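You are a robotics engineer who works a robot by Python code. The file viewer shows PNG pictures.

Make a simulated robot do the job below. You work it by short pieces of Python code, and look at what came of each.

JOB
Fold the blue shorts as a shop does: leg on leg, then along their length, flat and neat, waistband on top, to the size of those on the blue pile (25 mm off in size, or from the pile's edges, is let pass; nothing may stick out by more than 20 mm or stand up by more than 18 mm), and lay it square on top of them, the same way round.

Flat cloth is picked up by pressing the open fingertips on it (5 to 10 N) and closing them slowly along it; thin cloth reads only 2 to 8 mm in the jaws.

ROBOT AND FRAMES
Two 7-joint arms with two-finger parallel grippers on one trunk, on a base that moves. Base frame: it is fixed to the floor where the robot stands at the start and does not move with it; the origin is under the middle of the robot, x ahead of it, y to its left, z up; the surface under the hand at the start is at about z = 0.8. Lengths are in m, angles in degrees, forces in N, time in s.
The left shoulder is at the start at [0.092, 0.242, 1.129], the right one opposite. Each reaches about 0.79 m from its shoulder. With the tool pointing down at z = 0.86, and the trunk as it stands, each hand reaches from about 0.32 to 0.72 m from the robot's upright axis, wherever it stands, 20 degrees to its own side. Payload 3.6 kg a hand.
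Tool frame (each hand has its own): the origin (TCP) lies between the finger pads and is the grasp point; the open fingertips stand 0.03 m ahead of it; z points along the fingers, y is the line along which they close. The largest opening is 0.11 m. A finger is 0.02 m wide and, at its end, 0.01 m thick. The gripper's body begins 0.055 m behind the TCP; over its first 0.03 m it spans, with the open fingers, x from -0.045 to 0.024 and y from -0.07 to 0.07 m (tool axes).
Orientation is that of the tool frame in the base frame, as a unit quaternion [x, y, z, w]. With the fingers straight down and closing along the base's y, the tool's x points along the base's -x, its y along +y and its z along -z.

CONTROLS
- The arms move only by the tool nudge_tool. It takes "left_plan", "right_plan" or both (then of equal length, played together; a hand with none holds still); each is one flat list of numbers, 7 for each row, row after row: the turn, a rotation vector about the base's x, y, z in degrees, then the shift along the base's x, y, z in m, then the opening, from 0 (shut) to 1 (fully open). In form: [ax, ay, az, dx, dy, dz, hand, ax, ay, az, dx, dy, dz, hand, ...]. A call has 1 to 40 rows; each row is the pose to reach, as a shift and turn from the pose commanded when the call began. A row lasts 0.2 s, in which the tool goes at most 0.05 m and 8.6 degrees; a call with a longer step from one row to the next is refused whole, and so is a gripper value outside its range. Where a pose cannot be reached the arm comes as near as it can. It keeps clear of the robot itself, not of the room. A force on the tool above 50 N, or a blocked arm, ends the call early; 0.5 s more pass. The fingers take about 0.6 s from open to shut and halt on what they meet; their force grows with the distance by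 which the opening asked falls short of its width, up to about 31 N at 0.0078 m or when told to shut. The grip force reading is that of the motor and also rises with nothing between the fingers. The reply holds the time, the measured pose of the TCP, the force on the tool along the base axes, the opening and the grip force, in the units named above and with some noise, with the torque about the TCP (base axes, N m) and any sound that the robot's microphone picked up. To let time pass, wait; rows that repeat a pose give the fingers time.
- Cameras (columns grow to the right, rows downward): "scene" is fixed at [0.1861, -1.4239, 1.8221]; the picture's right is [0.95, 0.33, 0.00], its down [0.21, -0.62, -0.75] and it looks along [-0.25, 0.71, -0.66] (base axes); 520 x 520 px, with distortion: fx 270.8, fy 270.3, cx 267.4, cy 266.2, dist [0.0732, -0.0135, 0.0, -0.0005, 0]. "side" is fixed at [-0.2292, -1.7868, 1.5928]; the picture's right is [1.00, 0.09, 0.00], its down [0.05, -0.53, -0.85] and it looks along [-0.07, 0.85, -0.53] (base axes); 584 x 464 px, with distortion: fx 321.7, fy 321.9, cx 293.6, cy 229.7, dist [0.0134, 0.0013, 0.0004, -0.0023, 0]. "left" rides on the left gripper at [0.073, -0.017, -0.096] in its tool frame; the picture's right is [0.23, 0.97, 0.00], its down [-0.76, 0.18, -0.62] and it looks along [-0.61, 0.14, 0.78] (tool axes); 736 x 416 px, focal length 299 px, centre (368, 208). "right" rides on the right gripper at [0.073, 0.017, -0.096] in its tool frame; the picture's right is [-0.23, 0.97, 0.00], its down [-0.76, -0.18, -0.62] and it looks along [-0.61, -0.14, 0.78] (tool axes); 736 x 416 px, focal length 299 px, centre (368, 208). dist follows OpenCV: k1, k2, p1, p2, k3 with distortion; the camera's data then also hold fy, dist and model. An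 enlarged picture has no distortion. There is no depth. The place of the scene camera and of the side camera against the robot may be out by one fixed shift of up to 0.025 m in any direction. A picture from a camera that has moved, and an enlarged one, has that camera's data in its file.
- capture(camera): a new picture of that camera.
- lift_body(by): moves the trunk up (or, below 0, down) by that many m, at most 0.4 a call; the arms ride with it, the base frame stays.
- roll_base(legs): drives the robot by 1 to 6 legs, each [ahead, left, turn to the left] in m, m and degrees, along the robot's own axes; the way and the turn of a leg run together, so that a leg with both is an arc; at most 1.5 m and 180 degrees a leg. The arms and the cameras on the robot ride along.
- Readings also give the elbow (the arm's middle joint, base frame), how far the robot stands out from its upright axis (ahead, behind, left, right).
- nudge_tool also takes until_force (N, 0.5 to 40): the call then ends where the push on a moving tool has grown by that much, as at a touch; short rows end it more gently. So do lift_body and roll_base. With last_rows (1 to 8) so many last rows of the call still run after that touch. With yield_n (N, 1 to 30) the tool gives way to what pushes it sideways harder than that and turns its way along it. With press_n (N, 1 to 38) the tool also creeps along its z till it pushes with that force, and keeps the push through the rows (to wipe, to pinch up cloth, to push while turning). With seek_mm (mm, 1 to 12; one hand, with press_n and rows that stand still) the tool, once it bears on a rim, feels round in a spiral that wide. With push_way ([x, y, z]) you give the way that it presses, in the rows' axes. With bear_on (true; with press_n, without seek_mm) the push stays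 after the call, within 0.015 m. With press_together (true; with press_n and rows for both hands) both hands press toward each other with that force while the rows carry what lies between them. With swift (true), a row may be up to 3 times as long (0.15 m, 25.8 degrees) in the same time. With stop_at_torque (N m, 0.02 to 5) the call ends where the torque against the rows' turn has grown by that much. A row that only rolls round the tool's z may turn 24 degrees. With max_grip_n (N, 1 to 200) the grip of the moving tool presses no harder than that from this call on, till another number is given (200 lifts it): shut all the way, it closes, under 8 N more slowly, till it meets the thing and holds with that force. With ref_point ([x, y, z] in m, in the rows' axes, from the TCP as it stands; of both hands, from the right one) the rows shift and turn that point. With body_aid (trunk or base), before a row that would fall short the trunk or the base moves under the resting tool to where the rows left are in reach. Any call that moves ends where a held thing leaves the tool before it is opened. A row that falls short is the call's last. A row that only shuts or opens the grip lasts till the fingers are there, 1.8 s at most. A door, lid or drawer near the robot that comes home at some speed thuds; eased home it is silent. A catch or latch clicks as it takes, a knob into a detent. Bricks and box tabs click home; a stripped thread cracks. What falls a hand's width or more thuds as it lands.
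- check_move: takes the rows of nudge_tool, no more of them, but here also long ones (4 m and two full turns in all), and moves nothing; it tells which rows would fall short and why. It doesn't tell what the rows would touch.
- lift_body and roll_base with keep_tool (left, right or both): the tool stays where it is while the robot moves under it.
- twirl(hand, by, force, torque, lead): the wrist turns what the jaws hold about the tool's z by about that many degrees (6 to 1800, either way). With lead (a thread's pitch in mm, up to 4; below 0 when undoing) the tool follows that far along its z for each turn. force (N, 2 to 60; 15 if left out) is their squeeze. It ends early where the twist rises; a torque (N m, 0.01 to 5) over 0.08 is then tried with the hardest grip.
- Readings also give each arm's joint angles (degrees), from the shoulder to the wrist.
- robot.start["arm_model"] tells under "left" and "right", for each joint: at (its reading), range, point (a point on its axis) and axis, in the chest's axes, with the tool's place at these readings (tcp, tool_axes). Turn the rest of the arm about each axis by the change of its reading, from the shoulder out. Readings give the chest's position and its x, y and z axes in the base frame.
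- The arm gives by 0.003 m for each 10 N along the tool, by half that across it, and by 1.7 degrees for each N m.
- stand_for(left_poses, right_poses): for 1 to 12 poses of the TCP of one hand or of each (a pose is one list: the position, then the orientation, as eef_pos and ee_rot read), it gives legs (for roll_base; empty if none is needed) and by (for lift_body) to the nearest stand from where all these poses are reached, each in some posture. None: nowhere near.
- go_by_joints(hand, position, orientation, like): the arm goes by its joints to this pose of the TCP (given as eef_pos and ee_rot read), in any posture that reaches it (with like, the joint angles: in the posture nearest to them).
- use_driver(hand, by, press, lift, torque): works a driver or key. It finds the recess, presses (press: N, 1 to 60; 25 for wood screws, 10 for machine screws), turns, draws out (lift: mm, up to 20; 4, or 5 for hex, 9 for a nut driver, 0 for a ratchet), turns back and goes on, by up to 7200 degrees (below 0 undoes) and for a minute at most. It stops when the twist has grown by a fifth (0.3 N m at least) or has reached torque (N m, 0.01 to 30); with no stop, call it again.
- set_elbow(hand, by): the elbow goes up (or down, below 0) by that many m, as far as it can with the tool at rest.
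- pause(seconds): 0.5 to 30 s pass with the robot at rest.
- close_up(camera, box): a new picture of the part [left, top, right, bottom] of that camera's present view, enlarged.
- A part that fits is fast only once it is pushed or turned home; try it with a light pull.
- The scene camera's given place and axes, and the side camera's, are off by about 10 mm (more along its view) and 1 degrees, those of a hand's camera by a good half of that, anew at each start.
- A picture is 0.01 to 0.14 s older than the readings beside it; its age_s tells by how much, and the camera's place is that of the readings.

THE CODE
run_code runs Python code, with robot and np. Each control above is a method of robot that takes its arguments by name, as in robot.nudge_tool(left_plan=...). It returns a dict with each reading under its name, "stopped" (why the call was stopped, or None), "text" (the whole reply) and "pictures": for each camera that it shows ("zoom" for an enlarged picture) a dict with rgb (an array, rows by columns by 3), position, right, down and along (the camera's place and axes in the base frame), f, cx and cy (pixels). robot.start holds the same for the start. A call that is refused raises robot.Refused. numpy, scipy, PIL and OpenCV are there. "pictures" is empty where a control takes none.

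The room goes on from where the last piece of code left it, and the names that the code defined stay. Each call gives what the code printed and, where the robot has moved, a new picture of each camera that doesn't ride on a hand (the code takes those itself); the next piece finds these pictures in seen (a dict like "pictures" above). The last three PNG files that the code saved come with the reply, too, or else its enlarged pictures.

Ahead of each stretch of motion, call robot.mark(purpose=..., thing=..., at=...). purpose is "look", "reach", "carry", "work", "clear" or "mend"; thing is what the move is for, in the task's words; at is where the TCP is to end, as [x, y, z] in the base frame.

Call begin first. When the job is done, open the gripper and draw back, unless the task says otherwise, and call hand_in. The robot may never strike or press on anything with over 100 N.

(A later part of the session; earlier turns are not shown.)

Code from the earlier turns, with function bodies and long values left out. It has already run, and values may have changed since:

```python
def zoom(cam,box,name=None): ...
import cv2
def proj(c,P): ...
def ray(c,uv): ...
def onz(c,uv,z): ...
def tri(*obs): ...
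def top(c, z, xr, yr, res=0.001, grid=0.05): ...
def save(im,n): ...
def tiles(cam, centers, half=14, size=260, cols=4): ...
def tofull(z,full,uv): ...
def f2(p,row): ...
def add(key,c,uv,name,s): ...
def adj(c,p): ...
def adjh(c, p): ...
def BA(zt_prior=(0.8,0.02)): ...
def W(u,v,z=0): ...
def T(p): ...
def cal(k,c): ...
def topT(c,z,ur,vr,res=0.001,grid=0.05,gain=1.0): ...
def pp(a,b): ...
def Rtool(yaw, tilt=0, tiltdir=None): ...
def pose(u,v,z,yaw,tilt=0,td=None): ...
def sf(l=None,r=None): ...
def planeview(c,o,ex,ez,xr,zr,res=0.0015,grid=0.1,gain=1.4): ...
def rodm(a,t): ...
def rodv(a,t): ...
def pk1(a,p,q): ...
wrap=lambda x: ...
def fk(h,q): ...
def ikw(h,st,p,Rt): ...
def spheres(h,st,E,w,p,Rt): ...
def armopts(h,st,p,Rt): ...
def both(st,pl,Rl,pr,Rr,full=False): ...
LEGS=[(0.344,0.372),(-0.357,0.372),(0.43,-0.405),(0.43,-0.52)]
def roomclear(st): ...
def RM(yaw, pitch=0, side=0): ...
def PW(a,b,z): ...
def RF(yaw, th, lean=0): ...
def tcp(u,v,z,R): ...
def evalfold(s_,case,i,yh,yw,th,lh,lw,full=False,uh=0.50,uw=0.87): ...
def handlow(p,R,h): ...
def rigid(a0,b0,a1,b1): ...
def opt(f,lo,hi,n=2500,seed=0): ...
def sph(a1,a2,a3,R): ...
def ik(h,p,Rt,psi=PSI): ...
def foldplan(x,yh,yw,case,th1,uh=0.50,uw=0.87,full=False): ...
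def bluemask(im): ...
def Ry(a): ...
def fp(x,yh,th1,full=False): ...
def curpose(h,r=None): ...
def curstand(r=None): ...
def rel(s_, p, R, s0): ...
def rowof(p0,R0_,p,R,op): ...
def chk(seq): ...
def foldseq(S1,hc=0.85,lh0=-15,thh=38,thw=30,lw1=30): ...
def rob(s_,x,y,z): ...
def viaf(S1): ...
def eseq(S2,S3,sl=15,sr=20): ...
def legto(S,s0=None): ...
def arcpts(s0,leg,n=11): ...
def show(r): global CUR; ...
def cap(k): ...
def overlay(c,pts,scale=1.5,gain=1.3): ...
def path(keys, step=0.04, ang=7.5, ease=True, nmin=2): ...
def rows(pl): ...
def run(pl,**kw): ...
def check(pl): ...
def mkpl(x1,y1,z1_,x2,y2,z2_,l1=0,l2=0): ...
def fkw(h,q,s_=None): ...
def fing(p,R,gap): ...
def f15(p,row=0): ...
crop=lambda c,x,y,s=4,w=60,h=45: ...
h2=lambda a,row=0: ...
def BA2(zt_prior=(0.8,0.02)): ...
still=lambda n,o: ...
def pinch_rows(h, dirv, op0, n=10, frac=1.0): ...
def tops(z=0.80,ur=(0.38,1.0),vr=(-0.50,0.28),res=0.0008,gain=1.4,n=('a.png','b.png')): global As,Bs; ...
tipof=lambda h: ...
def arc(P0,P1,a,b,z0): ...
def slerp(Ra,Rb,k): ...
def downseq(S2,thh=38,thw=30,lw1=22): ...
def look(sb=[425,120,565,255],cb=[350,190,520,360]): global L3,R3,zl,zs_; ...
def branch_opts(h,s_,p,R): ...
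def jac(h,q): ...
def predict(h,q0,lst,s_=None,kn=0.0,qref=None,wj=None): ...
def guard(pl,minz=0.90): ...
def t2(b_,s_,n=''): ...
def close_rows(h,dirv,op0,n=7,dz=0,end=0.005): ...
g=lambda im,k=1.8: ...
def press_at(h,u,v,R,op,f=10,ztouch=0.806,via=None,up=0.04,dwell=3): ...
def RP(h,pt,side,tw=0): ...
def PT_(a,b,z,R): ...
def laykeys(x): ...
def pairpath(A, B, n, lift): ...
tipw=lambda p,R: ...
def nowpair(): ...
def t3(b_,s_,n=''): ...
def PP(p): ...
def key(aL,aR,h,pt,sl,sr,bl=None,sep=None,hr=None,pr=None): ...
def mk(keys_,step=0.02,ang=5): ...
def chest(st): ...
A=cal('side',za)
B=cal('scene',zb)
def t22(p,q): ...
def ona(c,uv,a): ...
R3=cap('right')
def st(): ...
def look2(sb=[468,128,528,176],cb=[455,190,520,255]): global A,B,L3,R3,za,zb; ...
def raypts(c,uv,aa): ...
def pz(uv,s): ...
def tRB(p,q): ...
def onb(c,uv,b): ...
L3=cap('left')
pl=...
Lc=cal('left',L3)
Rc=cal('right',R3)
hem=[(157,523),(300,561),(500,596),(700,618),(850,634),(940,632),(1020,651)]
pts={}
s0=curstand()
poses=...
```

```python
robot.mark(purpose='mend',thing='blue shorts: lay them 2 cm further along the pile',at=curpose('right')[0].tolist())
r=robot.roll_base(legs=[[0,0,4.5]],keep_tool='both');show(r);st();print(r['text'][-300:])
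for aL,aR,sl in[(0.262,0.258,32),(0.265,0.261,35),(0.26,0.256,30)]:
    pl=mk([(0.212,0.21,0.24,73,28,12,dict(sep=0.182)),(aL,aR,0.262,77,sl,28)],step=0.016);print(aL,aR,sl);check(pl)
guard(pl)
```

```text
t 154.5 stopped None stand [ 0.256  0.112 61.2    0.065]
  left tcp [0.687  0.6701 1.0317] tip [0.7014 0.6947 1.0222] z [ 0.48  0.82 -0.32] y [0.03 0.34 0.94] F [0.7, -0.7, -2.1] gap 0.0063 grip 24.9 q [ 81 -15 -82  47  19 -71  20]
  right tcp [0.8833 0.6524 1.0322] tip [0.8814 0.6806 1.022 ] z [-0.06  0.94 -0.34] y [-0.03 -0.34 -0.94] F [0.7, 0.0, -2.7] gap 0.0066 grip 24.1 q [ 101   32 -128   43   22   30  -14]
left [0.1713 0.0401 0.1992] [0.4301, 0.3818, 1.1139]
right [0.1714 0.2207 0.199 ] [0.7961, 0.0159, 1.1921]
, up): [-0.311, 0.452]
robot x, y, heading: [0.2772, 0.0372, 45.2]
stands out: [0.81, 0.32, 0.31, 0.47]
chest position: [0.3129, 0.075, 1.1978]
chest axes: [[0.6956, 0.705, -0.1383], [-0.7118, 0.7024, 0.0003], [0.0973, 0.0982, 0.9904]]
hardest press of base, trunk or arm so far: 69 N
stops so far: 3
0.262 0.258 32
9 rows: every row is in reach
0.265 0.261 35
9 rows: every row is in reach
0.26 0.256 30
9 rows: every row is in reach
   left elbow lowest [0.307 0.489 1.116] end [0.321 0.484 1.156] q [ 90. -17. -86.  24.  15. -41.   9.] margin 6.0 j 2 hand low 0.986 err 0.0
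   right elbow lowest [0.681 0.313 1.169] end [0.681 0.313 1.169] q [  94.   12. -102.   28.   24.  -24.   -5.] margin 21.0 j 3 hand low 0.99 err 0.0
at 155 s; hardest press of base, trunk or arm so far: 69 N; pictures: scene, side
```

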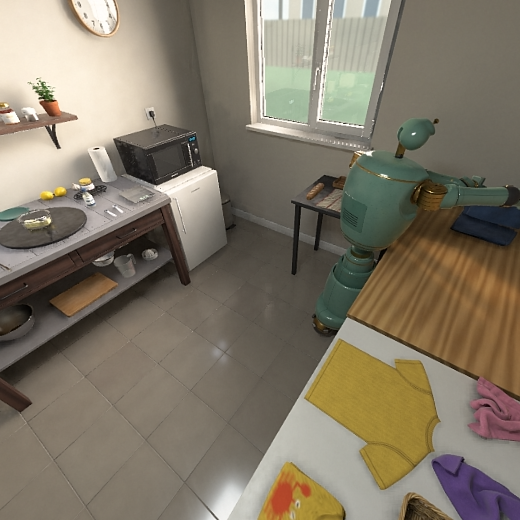

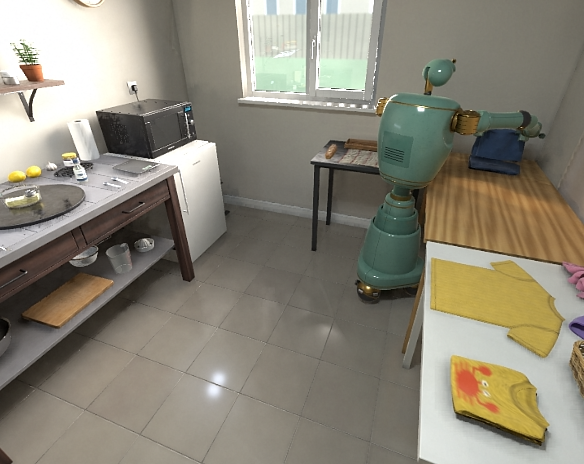

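```python
up=[(0.21,0.208,0.243,73,28,12,dict(sep=0.182)),(0.238,0.235,0.264,76,30,22),(0.262,0.258,0.258,77,32,28)]
dn=[(0.261,0.257,0.243,76,32,28),(0.244,0.242,0.228,74,30,21),(0.215,0.214,0.210,72,27,7,dict(sep=0.182)),(0.192,0.192,0.194,70,24,-5,dict(sep=0.181))]
pl=mk(up+dn,step=0.012)
t=check(pl);guard(pl)
if 'every' in t:
    robot.mark(purpose='mend',thing='blue shorts: lay them 2 cm further along the pile',at=pl['right'][-1][0].tolist())
    r=run(pl);st();look2()
```

```text
20 rows: every row is in reach
   left elbow lowest [0.307 0.489 1.116] end [0.314 0.482 1.117] q [ 82. -16. -82.  40.  17. -64.  18.] margin 6.0 j 2 hand low 0.974 err 0.0
   right elbow lowest [0.669 0.32  1.159] end [0.743 0.257 1.179] q [  98.   26. -128.   35.   23.   28.  -12.] margin 19.0 j 3 hand low 0.979 err 0.0
t 159.3 stopped None stand [ 0.256  0.112 61.2    0.065]
  left tcp [0.6875 0.6908 1.0261] tip [0.7019 0.7154 1.0167] z [ 0.48  0.82 -0.31] y [0.03 0.34 0.94] F [0.9, -0.5, -2.0] gap 0.0063 grip 24.7 q [ 82 -16 -83  40  18 -65  18]
  right tcp [0.8822 0.6722 1.0271] tip [0.8822 0.7004 1.0169] z [ 0.    0.94 -0.34] y [-0.03 -0.34 -0.94] F [0.6, -0.1, -2.7] gap 0.0066 grip 24.0 q [  99   28 -127   39   22   26  -12]
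left [0.192  0.0389 0.1937] [0.4339, 0.3761, 1.117]
right [0.1912 0.2199 0.1939] [0.788, 0.036, 1.182]
at 160 s; hardest press of base, trunk or arm so far: 69 N; pictures: scene, side, a.png, b.png, c.png
```

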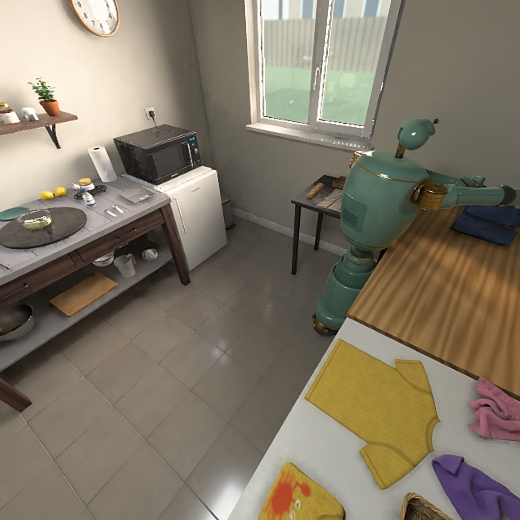

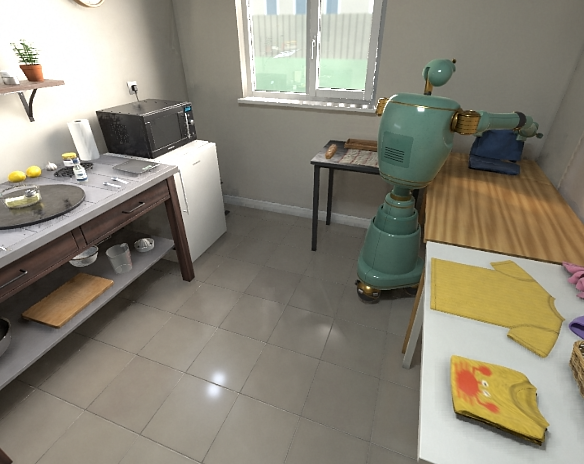

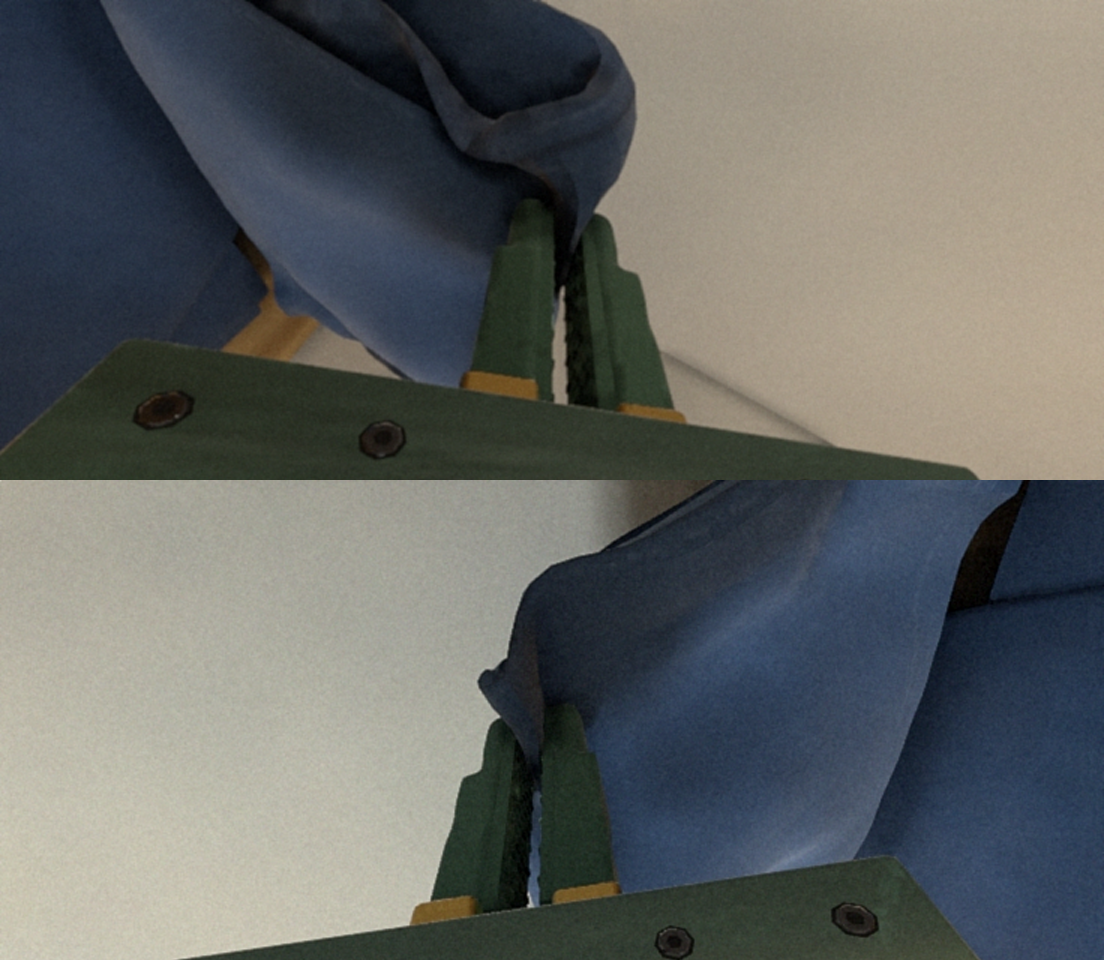

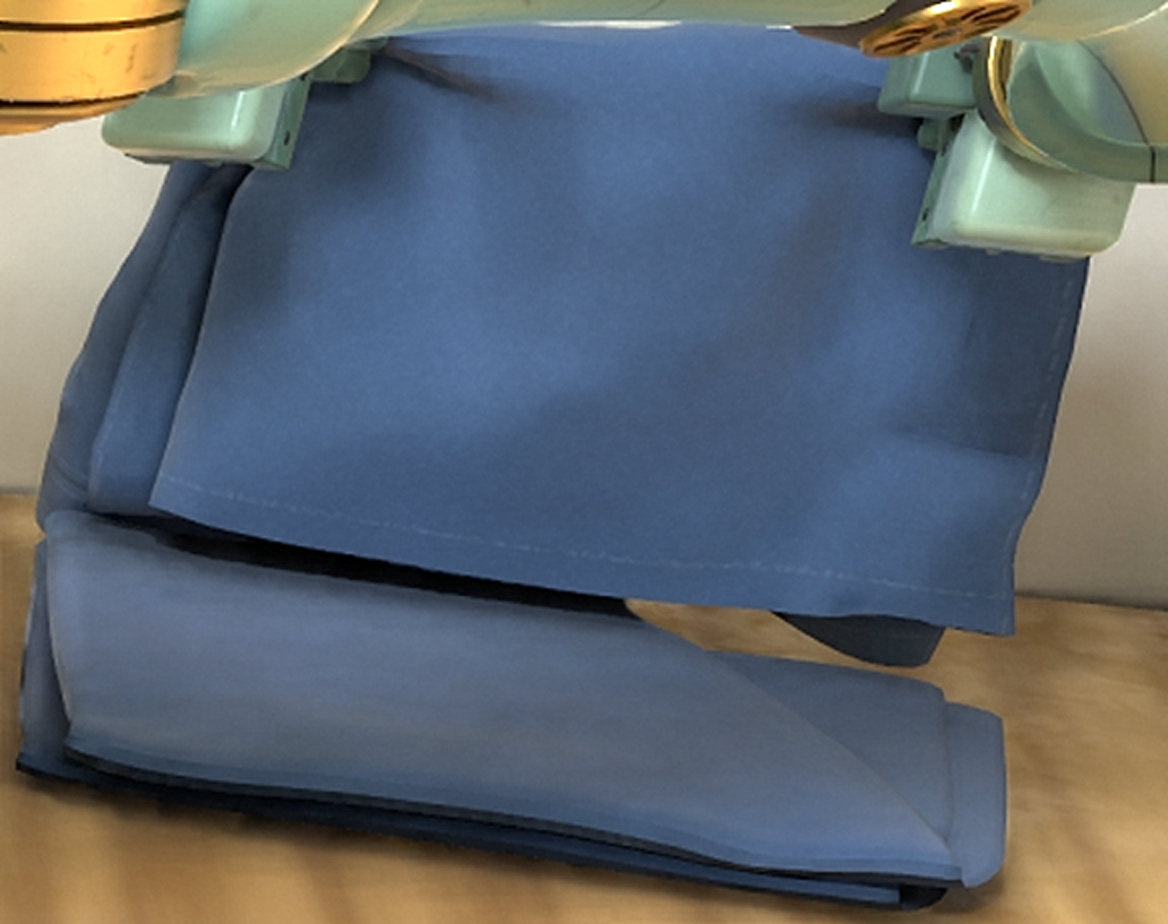

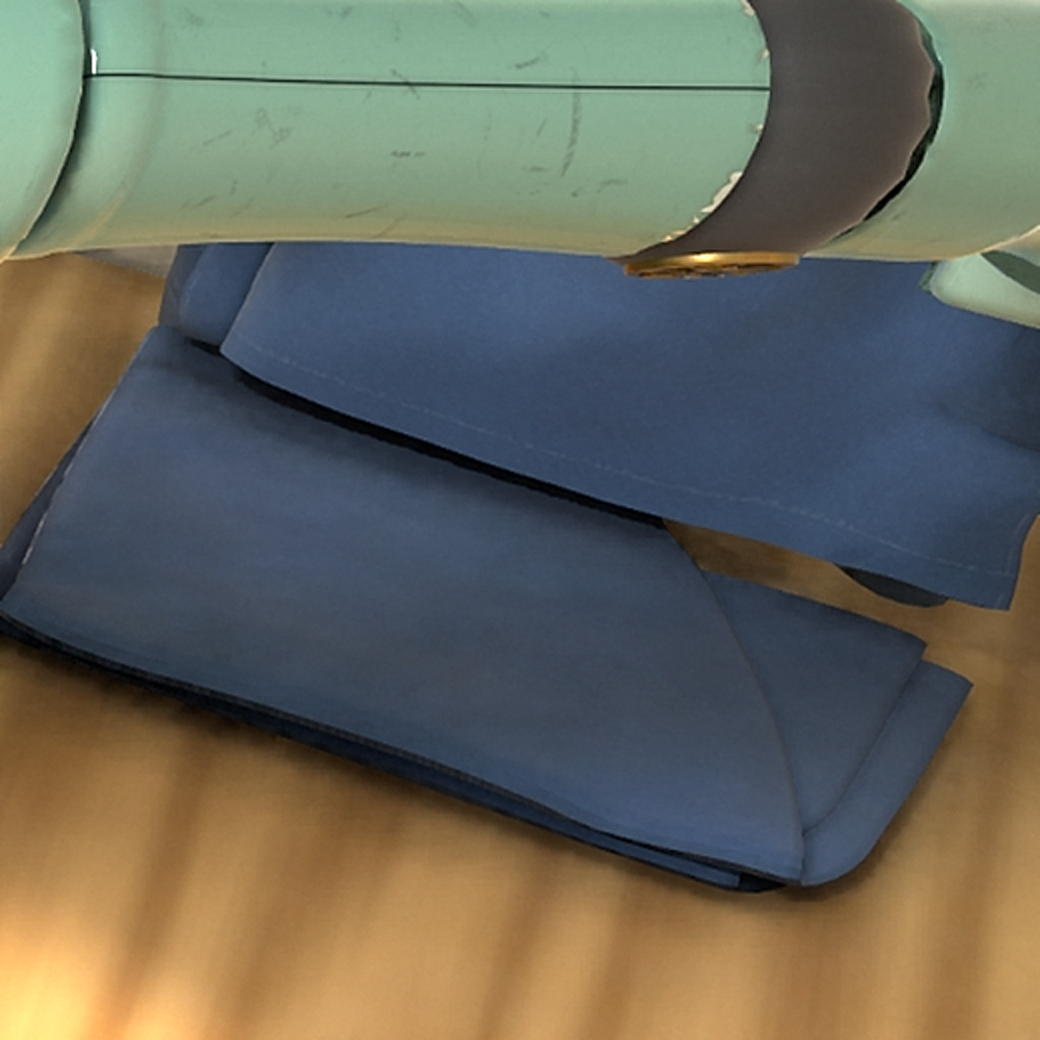

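```python
print('t_out',t22((1012,635),(1008,609)))
print('t_in',t22((150,502),(221,349)))
print('l_in',t22((90,508),(178,330)))
print('l_out',t22((928,664),(946,602)))
Lc=cal('left',L3);Rc=cal('right',R3)
hem=[(150,502),(300,546),(500,582),(700,603),(850,617),(1012,635)]
pts={}
for i,uv in enumerate(hem):
    for a,p in zip((0.16,0.19,0.22),raypts(A,uv,(0.16,0.19,0.22))): pts[f'{i}:{int(a*100)}']=p
save(np.vstack([overlay(Lc,pts,gain=1.7)[:450],overlay(Rc,pts,gain=1.7)[:480]]),'a.png')
```

```text
t_out (array([0.202, 0.299, 0.018]), array([0.0002, 0.0002]))
t_in (array([0.211, 0.026, 0.024]), array([0., 0.]))
l_in (array([0.244, 0.009, 0.011]), array([0.0012, 0.0012]))
l_out (array([ 0.251,  0.287, -0.011]), array([0.0006, 0.0006]))
at 160 s; hardest press of base, trunk or arm so far: 69 N; pictures: a.png
```

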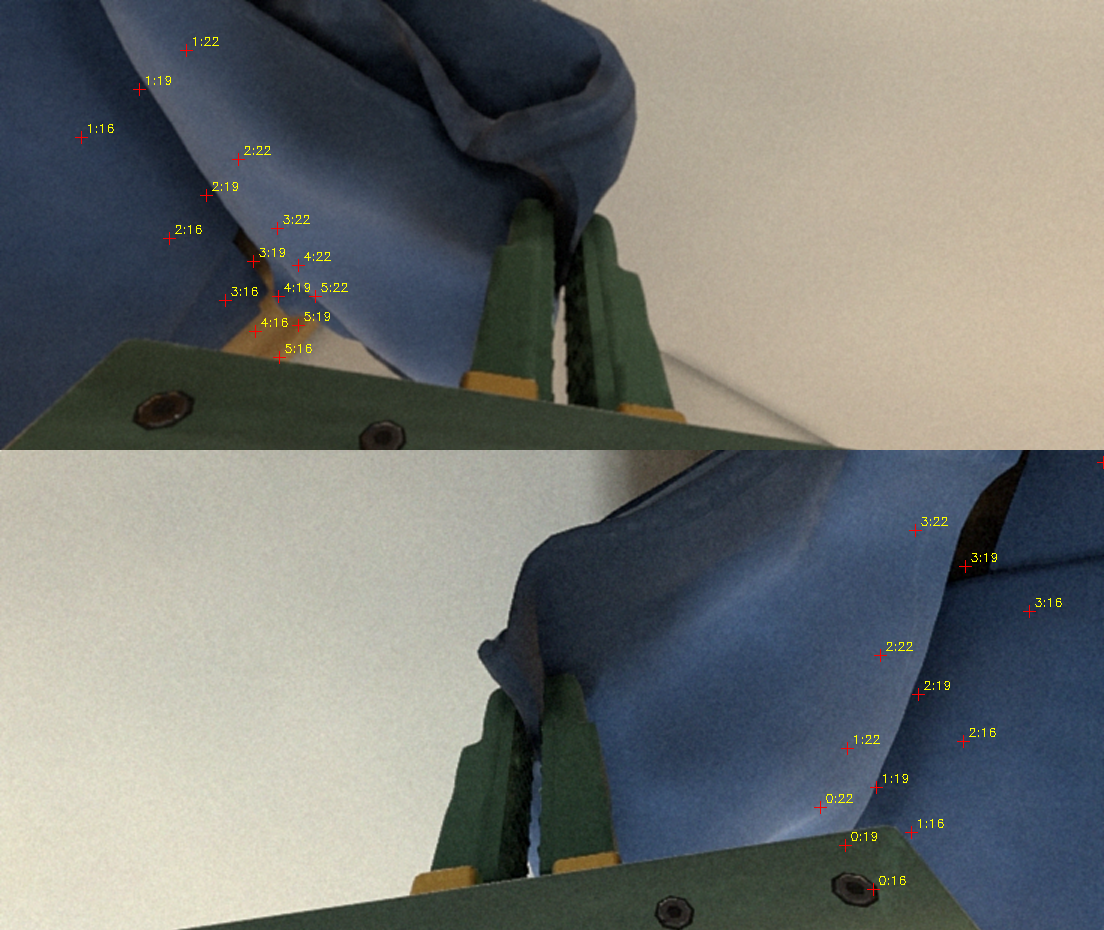

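```python
for sl in(22,26,30,34):
    K=[(0.177,0.176,0.178,70,24,-5,dict(sep=0.181)),(0.147,0.146,0.163,69,24,-4,dict(sep=0.181)),(0.104,0.103,0.125,67,(24+sl)/2,-2,dict(sep=0.181)),(0.057,0.056,0.076,65,sl,0,dict(sep=0.181)),(0.016,0.014,0.036,63,sl,2,dict(sep=0.182))]
    pl=mk(K,step=0.013);print(sl);t=check(pl)
    if 'every' in t: break
guard(pl)
if 'every' in t:
    robot.mark(purpose='carry',thing='blue shorts onto the blue pile',at=pl['left'][-1][0].tolist())
    r=run(pl);st();look2()
    zR=zoom('right',[230,0,530,200]);zL=zoom('left',[230,0,560,260])
    save(np.vstack([cv2.resize(g(z['rgb'],2.2),None,fx=1.4,fy=1.4,interpolation=cv2.INTER_CUBIC) for z in(zL,zR)]),'a.png')
```

```text
22
20 rows: every row is in reach
   left elbow lowest [0.313 0.408 1.023] end [0.313 0.408 1.023] q [ 60. -23. -89.  48.   9. -84.  39.] margin 0.0 j 2 hand low 0.828 err 0.0013
   right elbow lowest [0.796 0.075 1.089] end [0.796 0.075 1.089] q [ 63.  58. -83.  80.  20.  -3. -33.] margin 21.0 j 3 hand low 0.834 err 0.0
t 164.9 stopped None stand [ 0.256  0.112 61.2    0.064]
  left tcp [0.6748 0.5158 0.8725] tip [0.6881 0.5395 0.8599] z [ 0.44  0.79 -0.42] y [0.04 0.45 0.89] F [0.7, 0.3, -1.3] gap 0.0063 grip 24.1 q [ 59 -24 -88  48   8 -84  38]
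  right tcp [0.8659 0.498  0.8726] tip [0.869  0.5245 0.8589] z [ 0.1   0.88 -0.46] y [-0.04 -0.46 -0.89] F [1.2, 0.1, -1.5] gap 0.0066 grip 23.1 q [ 64  59 -85  80  19  -2 -32]
left [0.0156 0.039  0.0369] [0.4121, 0.3051, 1.0229]
right [0.0148 0.2205 0.0359] [0.7869, -0.145, 1.0927]
at 165 s; hardest press of base, trunk or arm so far: 69 N; pictures: scene, side, b.png, c.png, a.png
```

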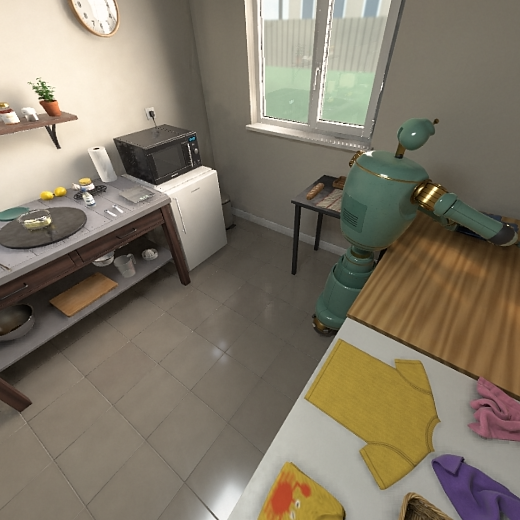

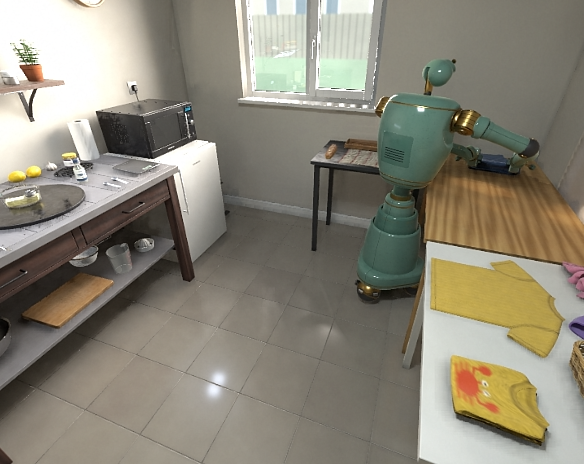

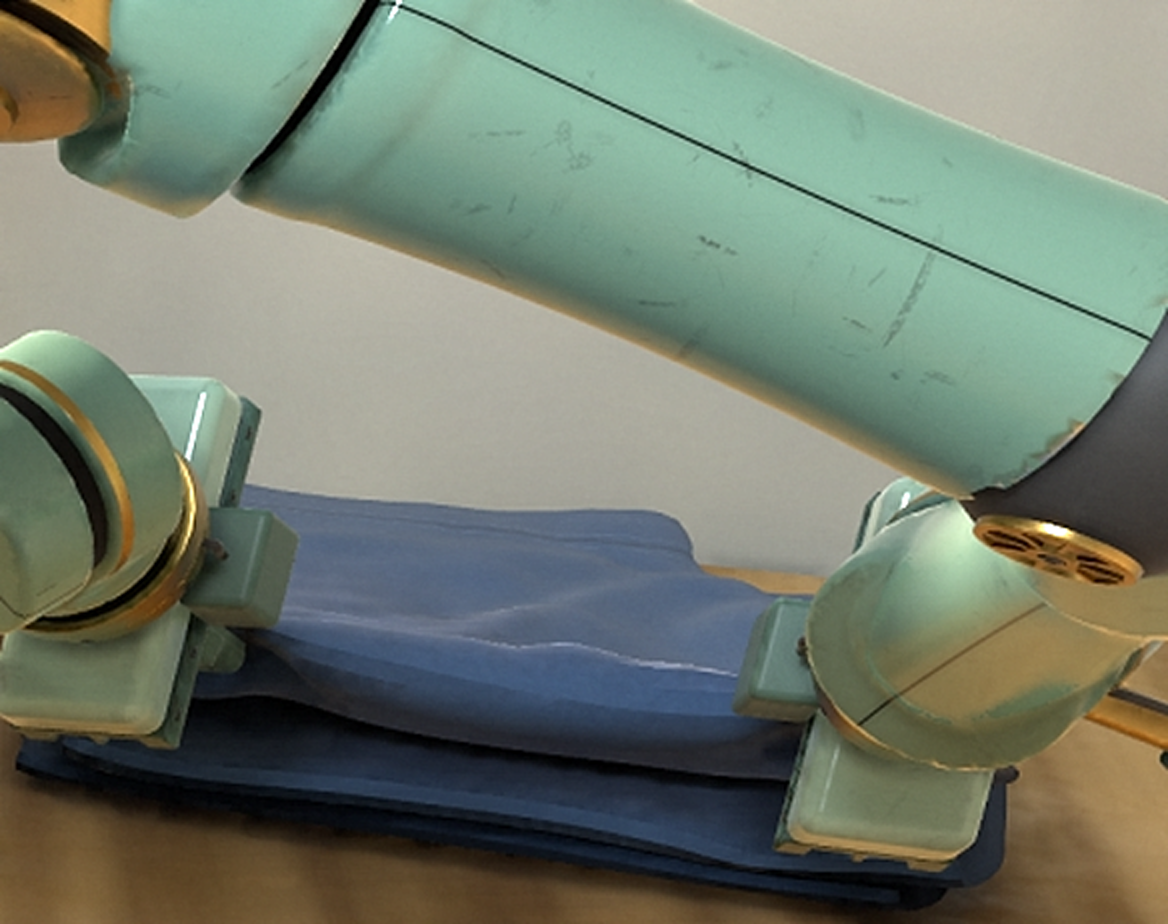

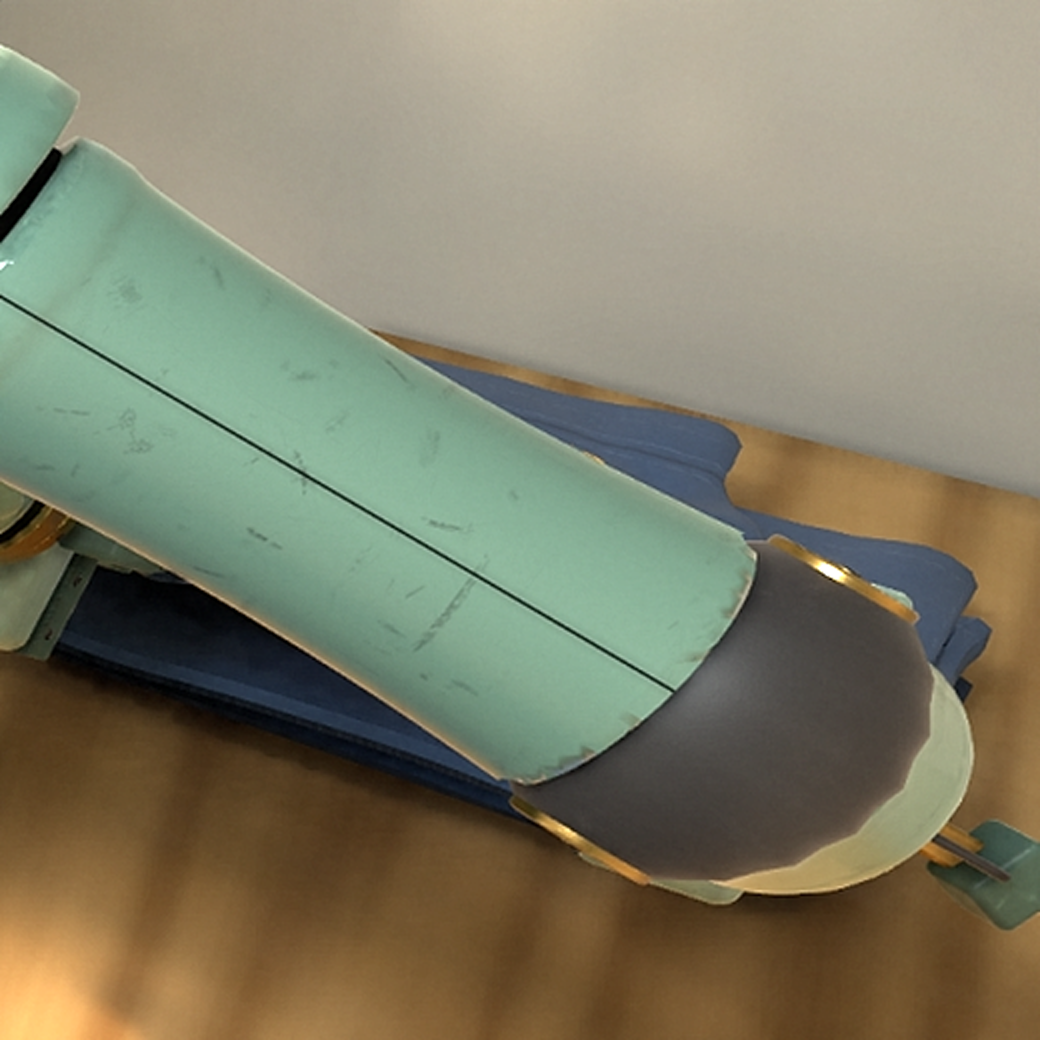

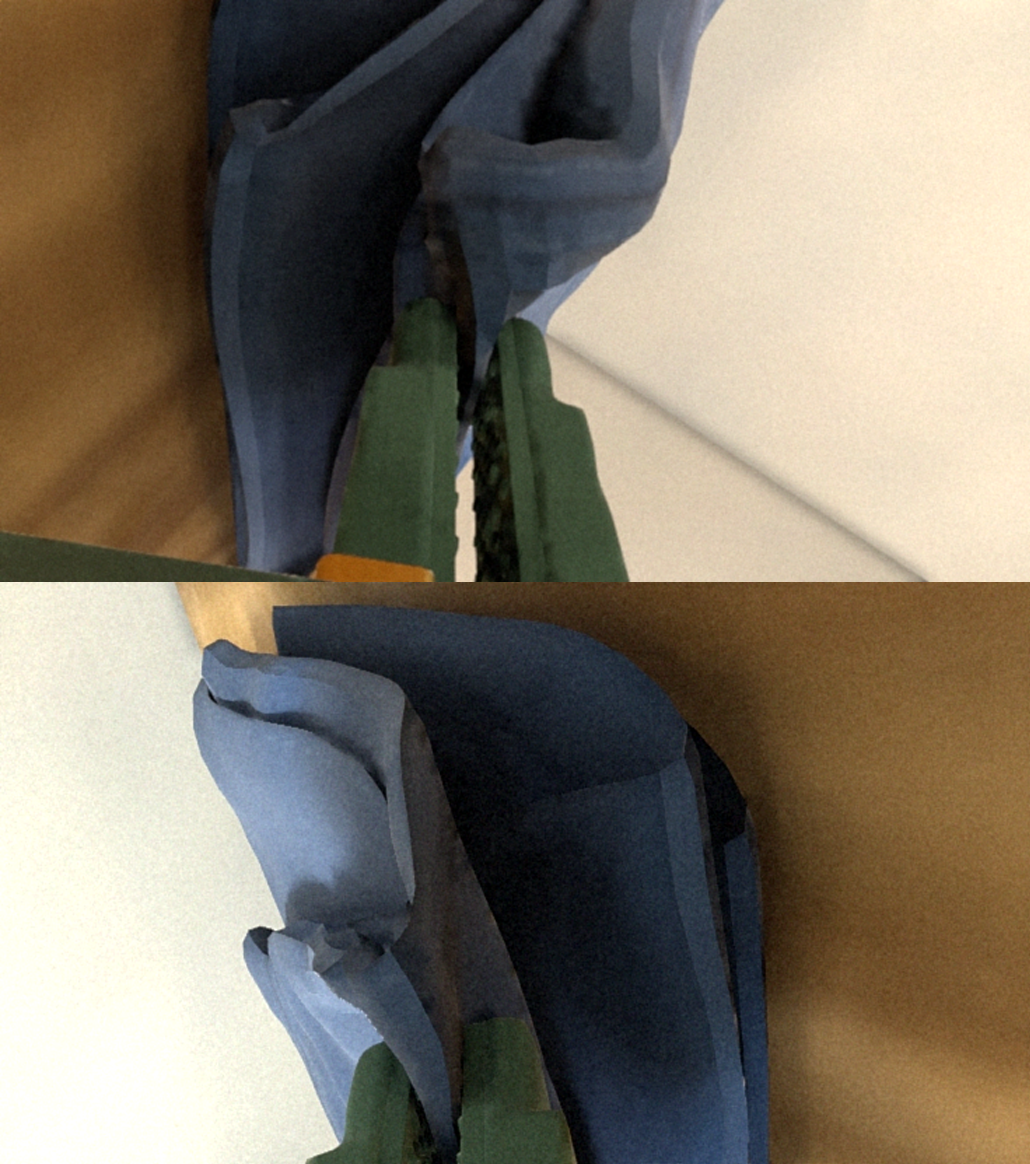

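```python
def relseq(k,op=0.28,back=0.05,up=0.012):
    out={}
    for h,p,R in(('left',k[0],k[1]),('right',k[2],k[3])):
        y=R[:,1]*np.sign(R[2,1]);p1=p+y*(op*0.11-0.0065)/2*0.8
        out[h]=(p1,R,p1-R[:,2]*back+np.array([0,0,up]))
    return out
for sl in(22,25,28,31):
    k=key(0.006,0.004,0.023,62,sl,3,sep=0.182);o=relseq(k)
    p1=path({'left':[(k[0],k[1],0)],'right':[(k[2],k[3],0)]},step=0.006)
    pl={h:p1[h]+[((p1[h][-1][0]+o[h][0])/2,o[h][1],0.17),(o[h][0],o[h][1],0.28),(o[h][0],o[h][1],0.28)]+[(o[h][0]+(o[h][2]-o[h][0])*s,o[h][1],0.28+0.1*s) for s in(0.15,0.4,0.7,0.92,1)] for h in p1}
    print(sl);t=check(pl)
    if 'every' in t: break
guard(pl);n1=len(p1['left'])
```

```text
22
12 rows: left hand would fall short: row 2, 3, 4 (row 2: joint 2 at its end (1 is at the shoulder); short by 0.004 m and 0.0 degrees; another posture of the arm reaches the last pose; with body_aid the robot looks for a place from which the rows are in reach)
25
12 rows: every row is in reach
   left elbow lowest [0.282 0.422 0.996] end [0.282 0.422 0.996] q [ 55. -16. -85.  70.  10. -98.  37.] margin 0.0 j 2 hand low 0.816 err 0.0
   right elbow lowest [0.794 0.068 1.081] end [0.803 0.022 1.116] q [ 61.  69. -81.  95.  20.  -9. -30.] margin 49.0 j 4 hand low 0.823 err 0.0
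at 165 s; hardest press of base, trunk or arm so far: 69 N; pictures: scene, side
```

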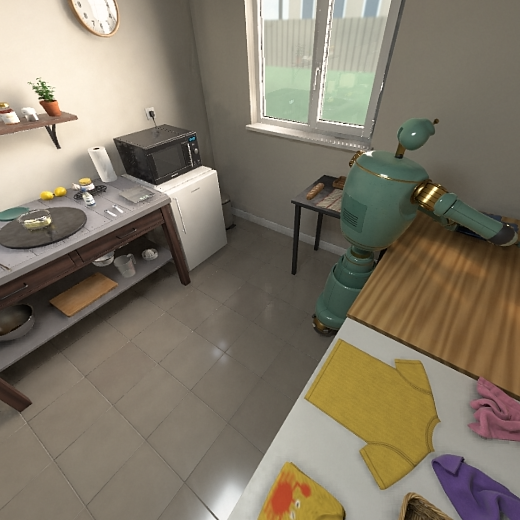

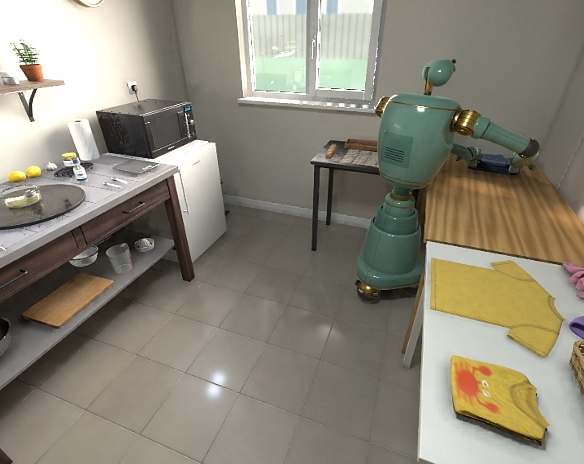

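```python
robot.mark(purpose='carry',thing='blue shorts onto the blue pile',at=k[0].tolist())
r=run(p1);st();look2()
zR=zoom('right',[230,0,530,200]);zL=zoom('left',[230,0,560,260])
save(np.vstack([cv2.resize(g(z['rgb'],2.2),None,fx=1.4,fy=1.4,interpolation=cv2.INTER_CUBIC) for z in(zL,zR)]),'a.png')
```

```text
t 166.3 stopped None stand [ 0.256  0.112 61.2    0.064]
  left tcp [0.6728 0.507  0.8584] tip [0.6875 0.5298 0.8456] z [ 0.49  0.76 -0.43] y [0.04 0.47 0.88] F [0.5, 0.4, -0.8] gap 0.0063 grip 24.0 q [ 58 -22 -89  50   7 -81  39]
  right tcp [0.8652 0.4874 0.8595] tip [0.8689 0.5136 0.8455] z [ 0.13  0.88 -0.47] y [-0.04 -0.46 -0.88] F [0.8, 1.0, -1.1] gap 0.0066 grip 23.6 q [ 58  59 -79  81  17  -4 -32]
left [0.0059 0.0392 0.0226] [0.405, 0.3099, 1.0141]
right [0.004  0.2213 0.0225] [0.781, -0.1541, 1.0811]
at 166 s; hardest press of base, trunk or arm so far: 69 N; pictures: scene, side, b.png, c.png, a.png
```

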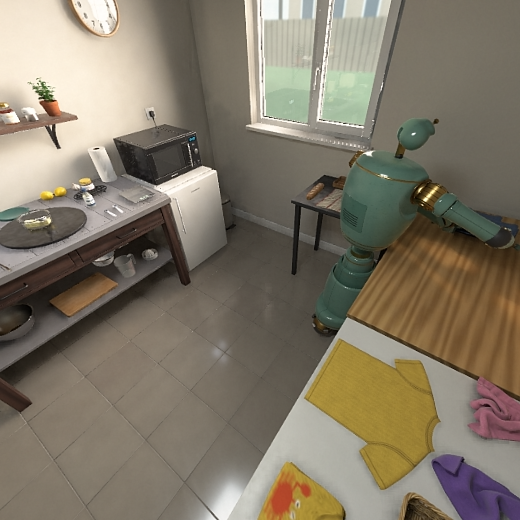

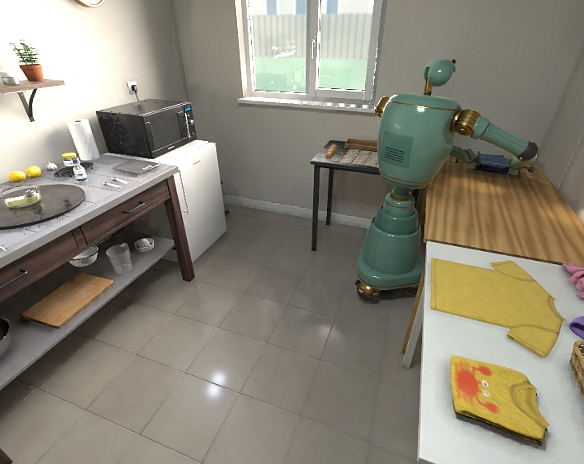

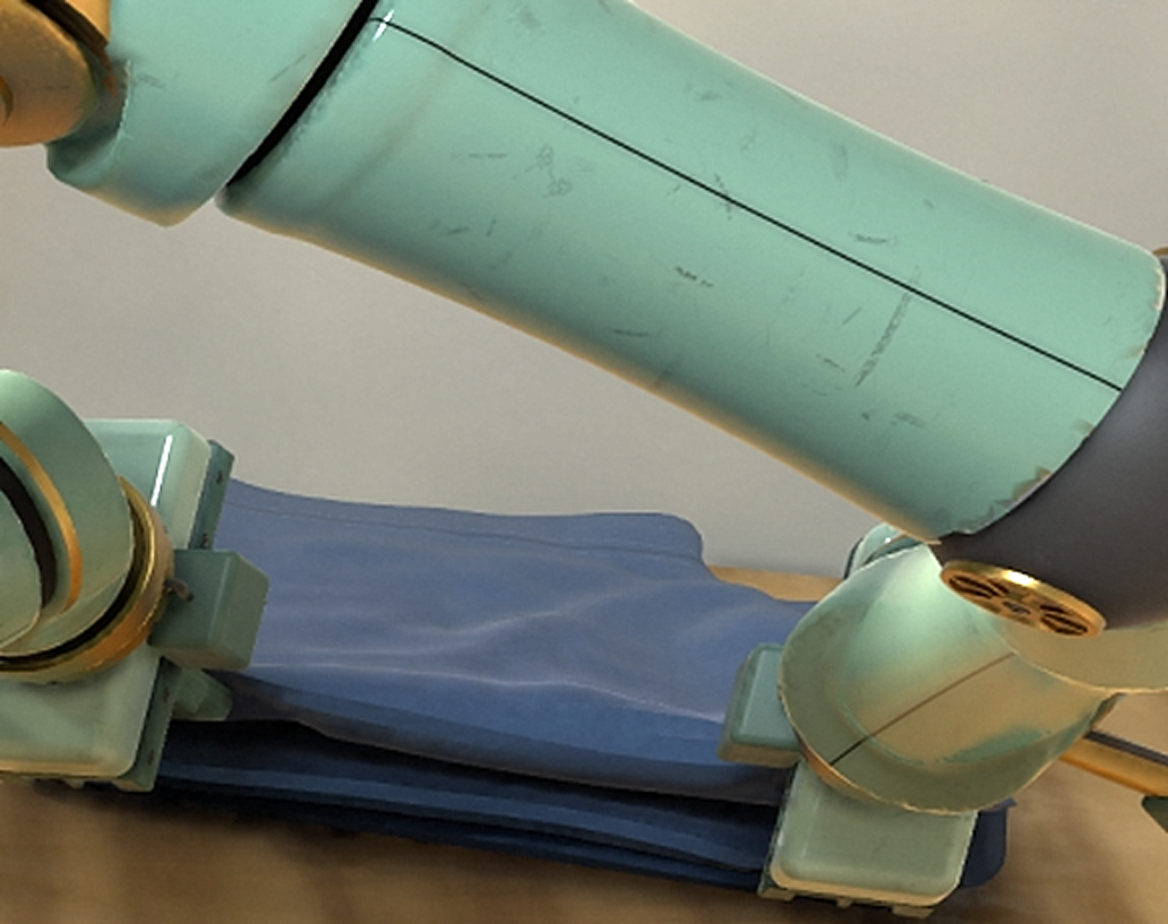

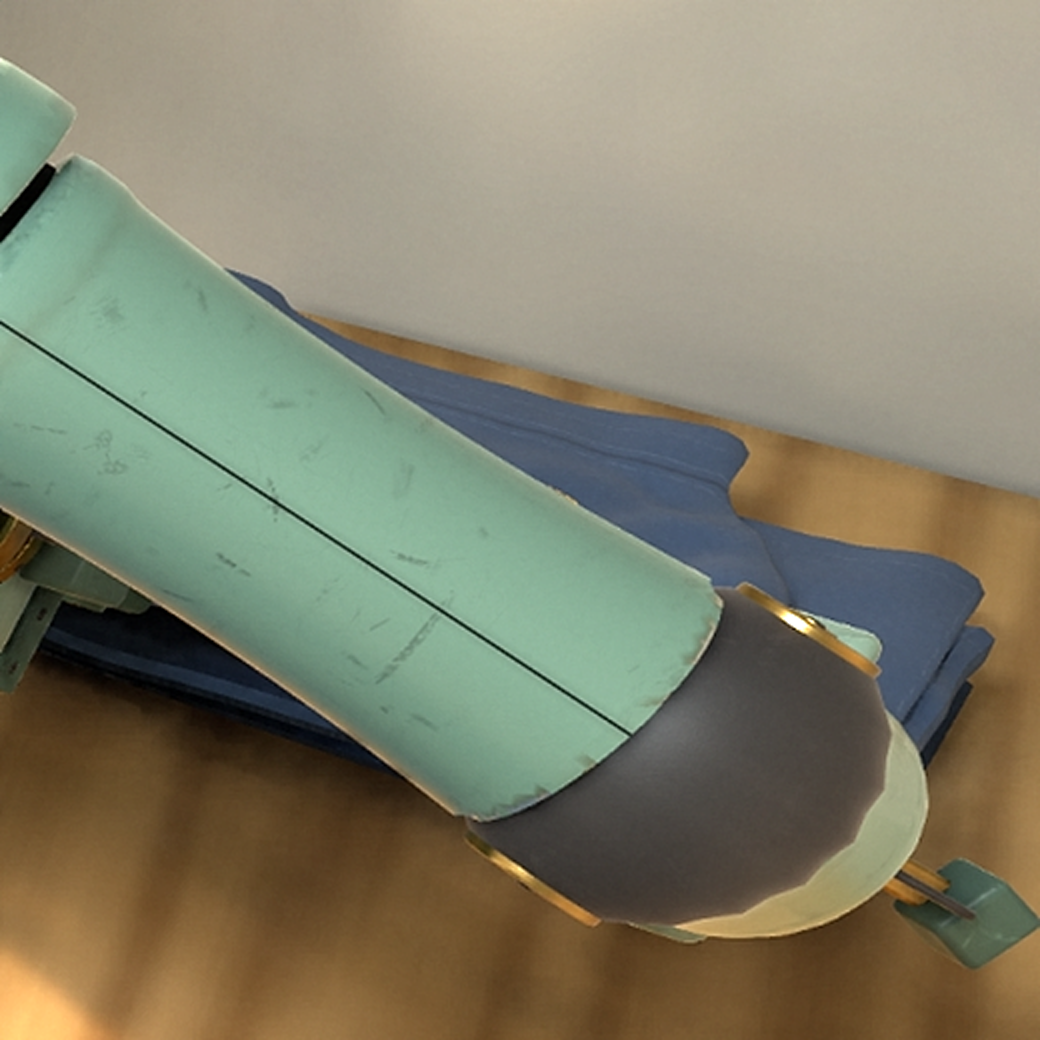

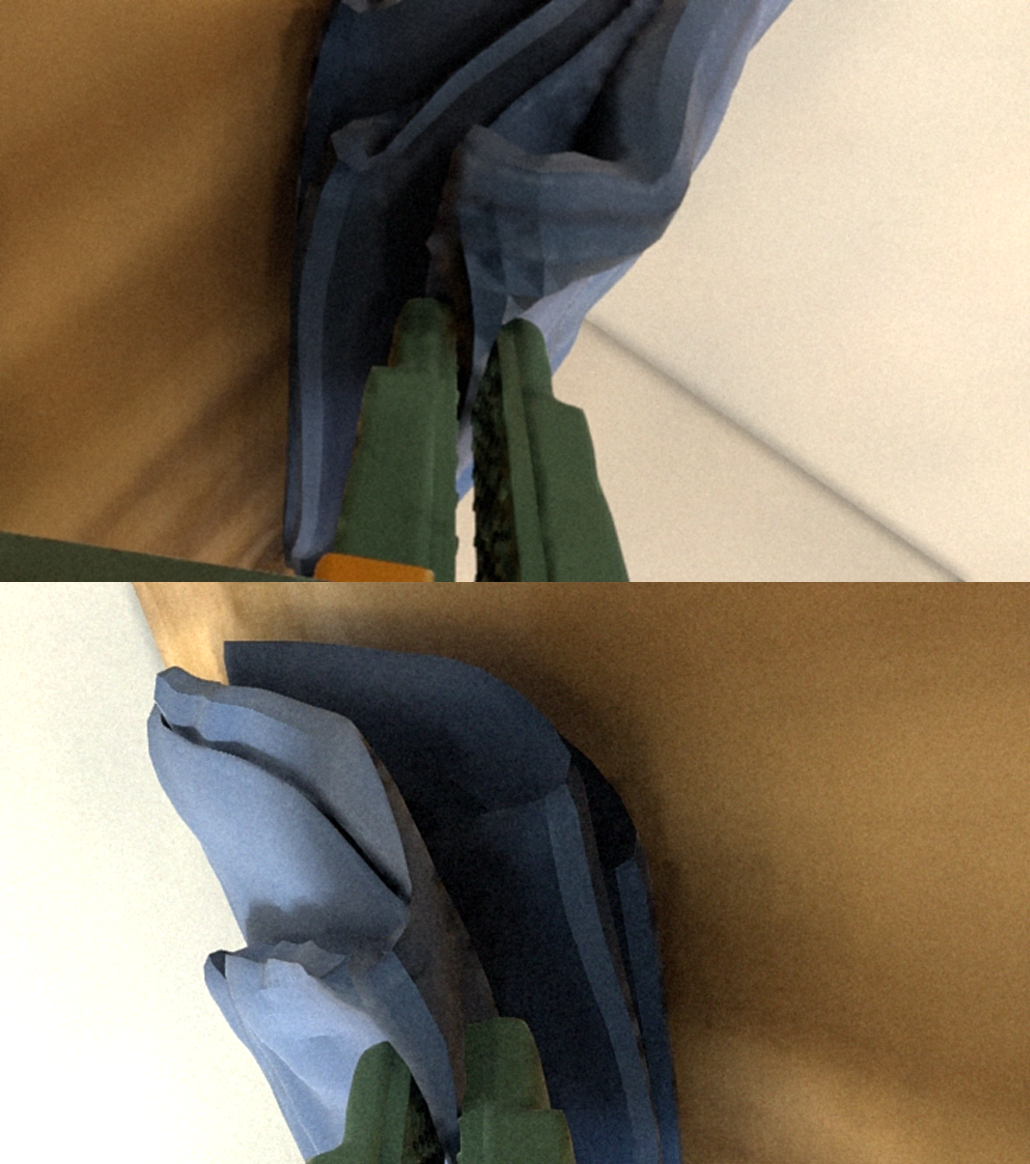

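```python
pl2={h:pl[h][n1:] for h in pl}
if 'every' in check(pl2):
    robot.mark(purpose='clear',thing='blue shorts on the blue pile',at=pl2['left'][-1][0].tolist())
    r=run(pl2);st();look2()
zR=zoom('right',[200,0,560,240]);zL=zoom('left',[200,0,560,240])
save(np.vstack([cv2.resize(g(z['rgb'],2.2),None,fx=1.4,fy=1.4,interpolation=cv2.INTER_CUBIC) for z in(zL,zR)]),'a.png')
```

```text
8 rows: every row is in reach
t 168.7 stopped None stand [ 0.256  0.112 61.2    0.065]
  left tcp [0.6489 0.4741 0.9001] tip [0.6637 0.4969 0.8873] z [ 0.49  0.76 -0.43] y [0.04 0.47 0.88] F [0.3, -0.4, -1.1] gap 0.0413 grip 0.0 q [ 55 -16 -85  70  11 -98  38]
  right tcp [0.8582 0.4481 0.904 ] tip [0.8624 0.4743 0.8899] z [ 0.14  0.87 -0.47] y [-0.04 -0.47 -0.88] F [0.8, -0.2, -1.4] gap 0.0416 grip 0.0 q [ 59  69 -79  96  20 -11 -29]
left [-0.0288  0.018   0.0643] [0.3873, 0.3291, 0.999]
right [-0.0358  0.2179  0.0669] [0.7758, -0.201, 1.115]
at 169 s; hardest press of base, trunk or arm so far: 69 N; pictures: scene, side, b.png, c.png, a.png
```

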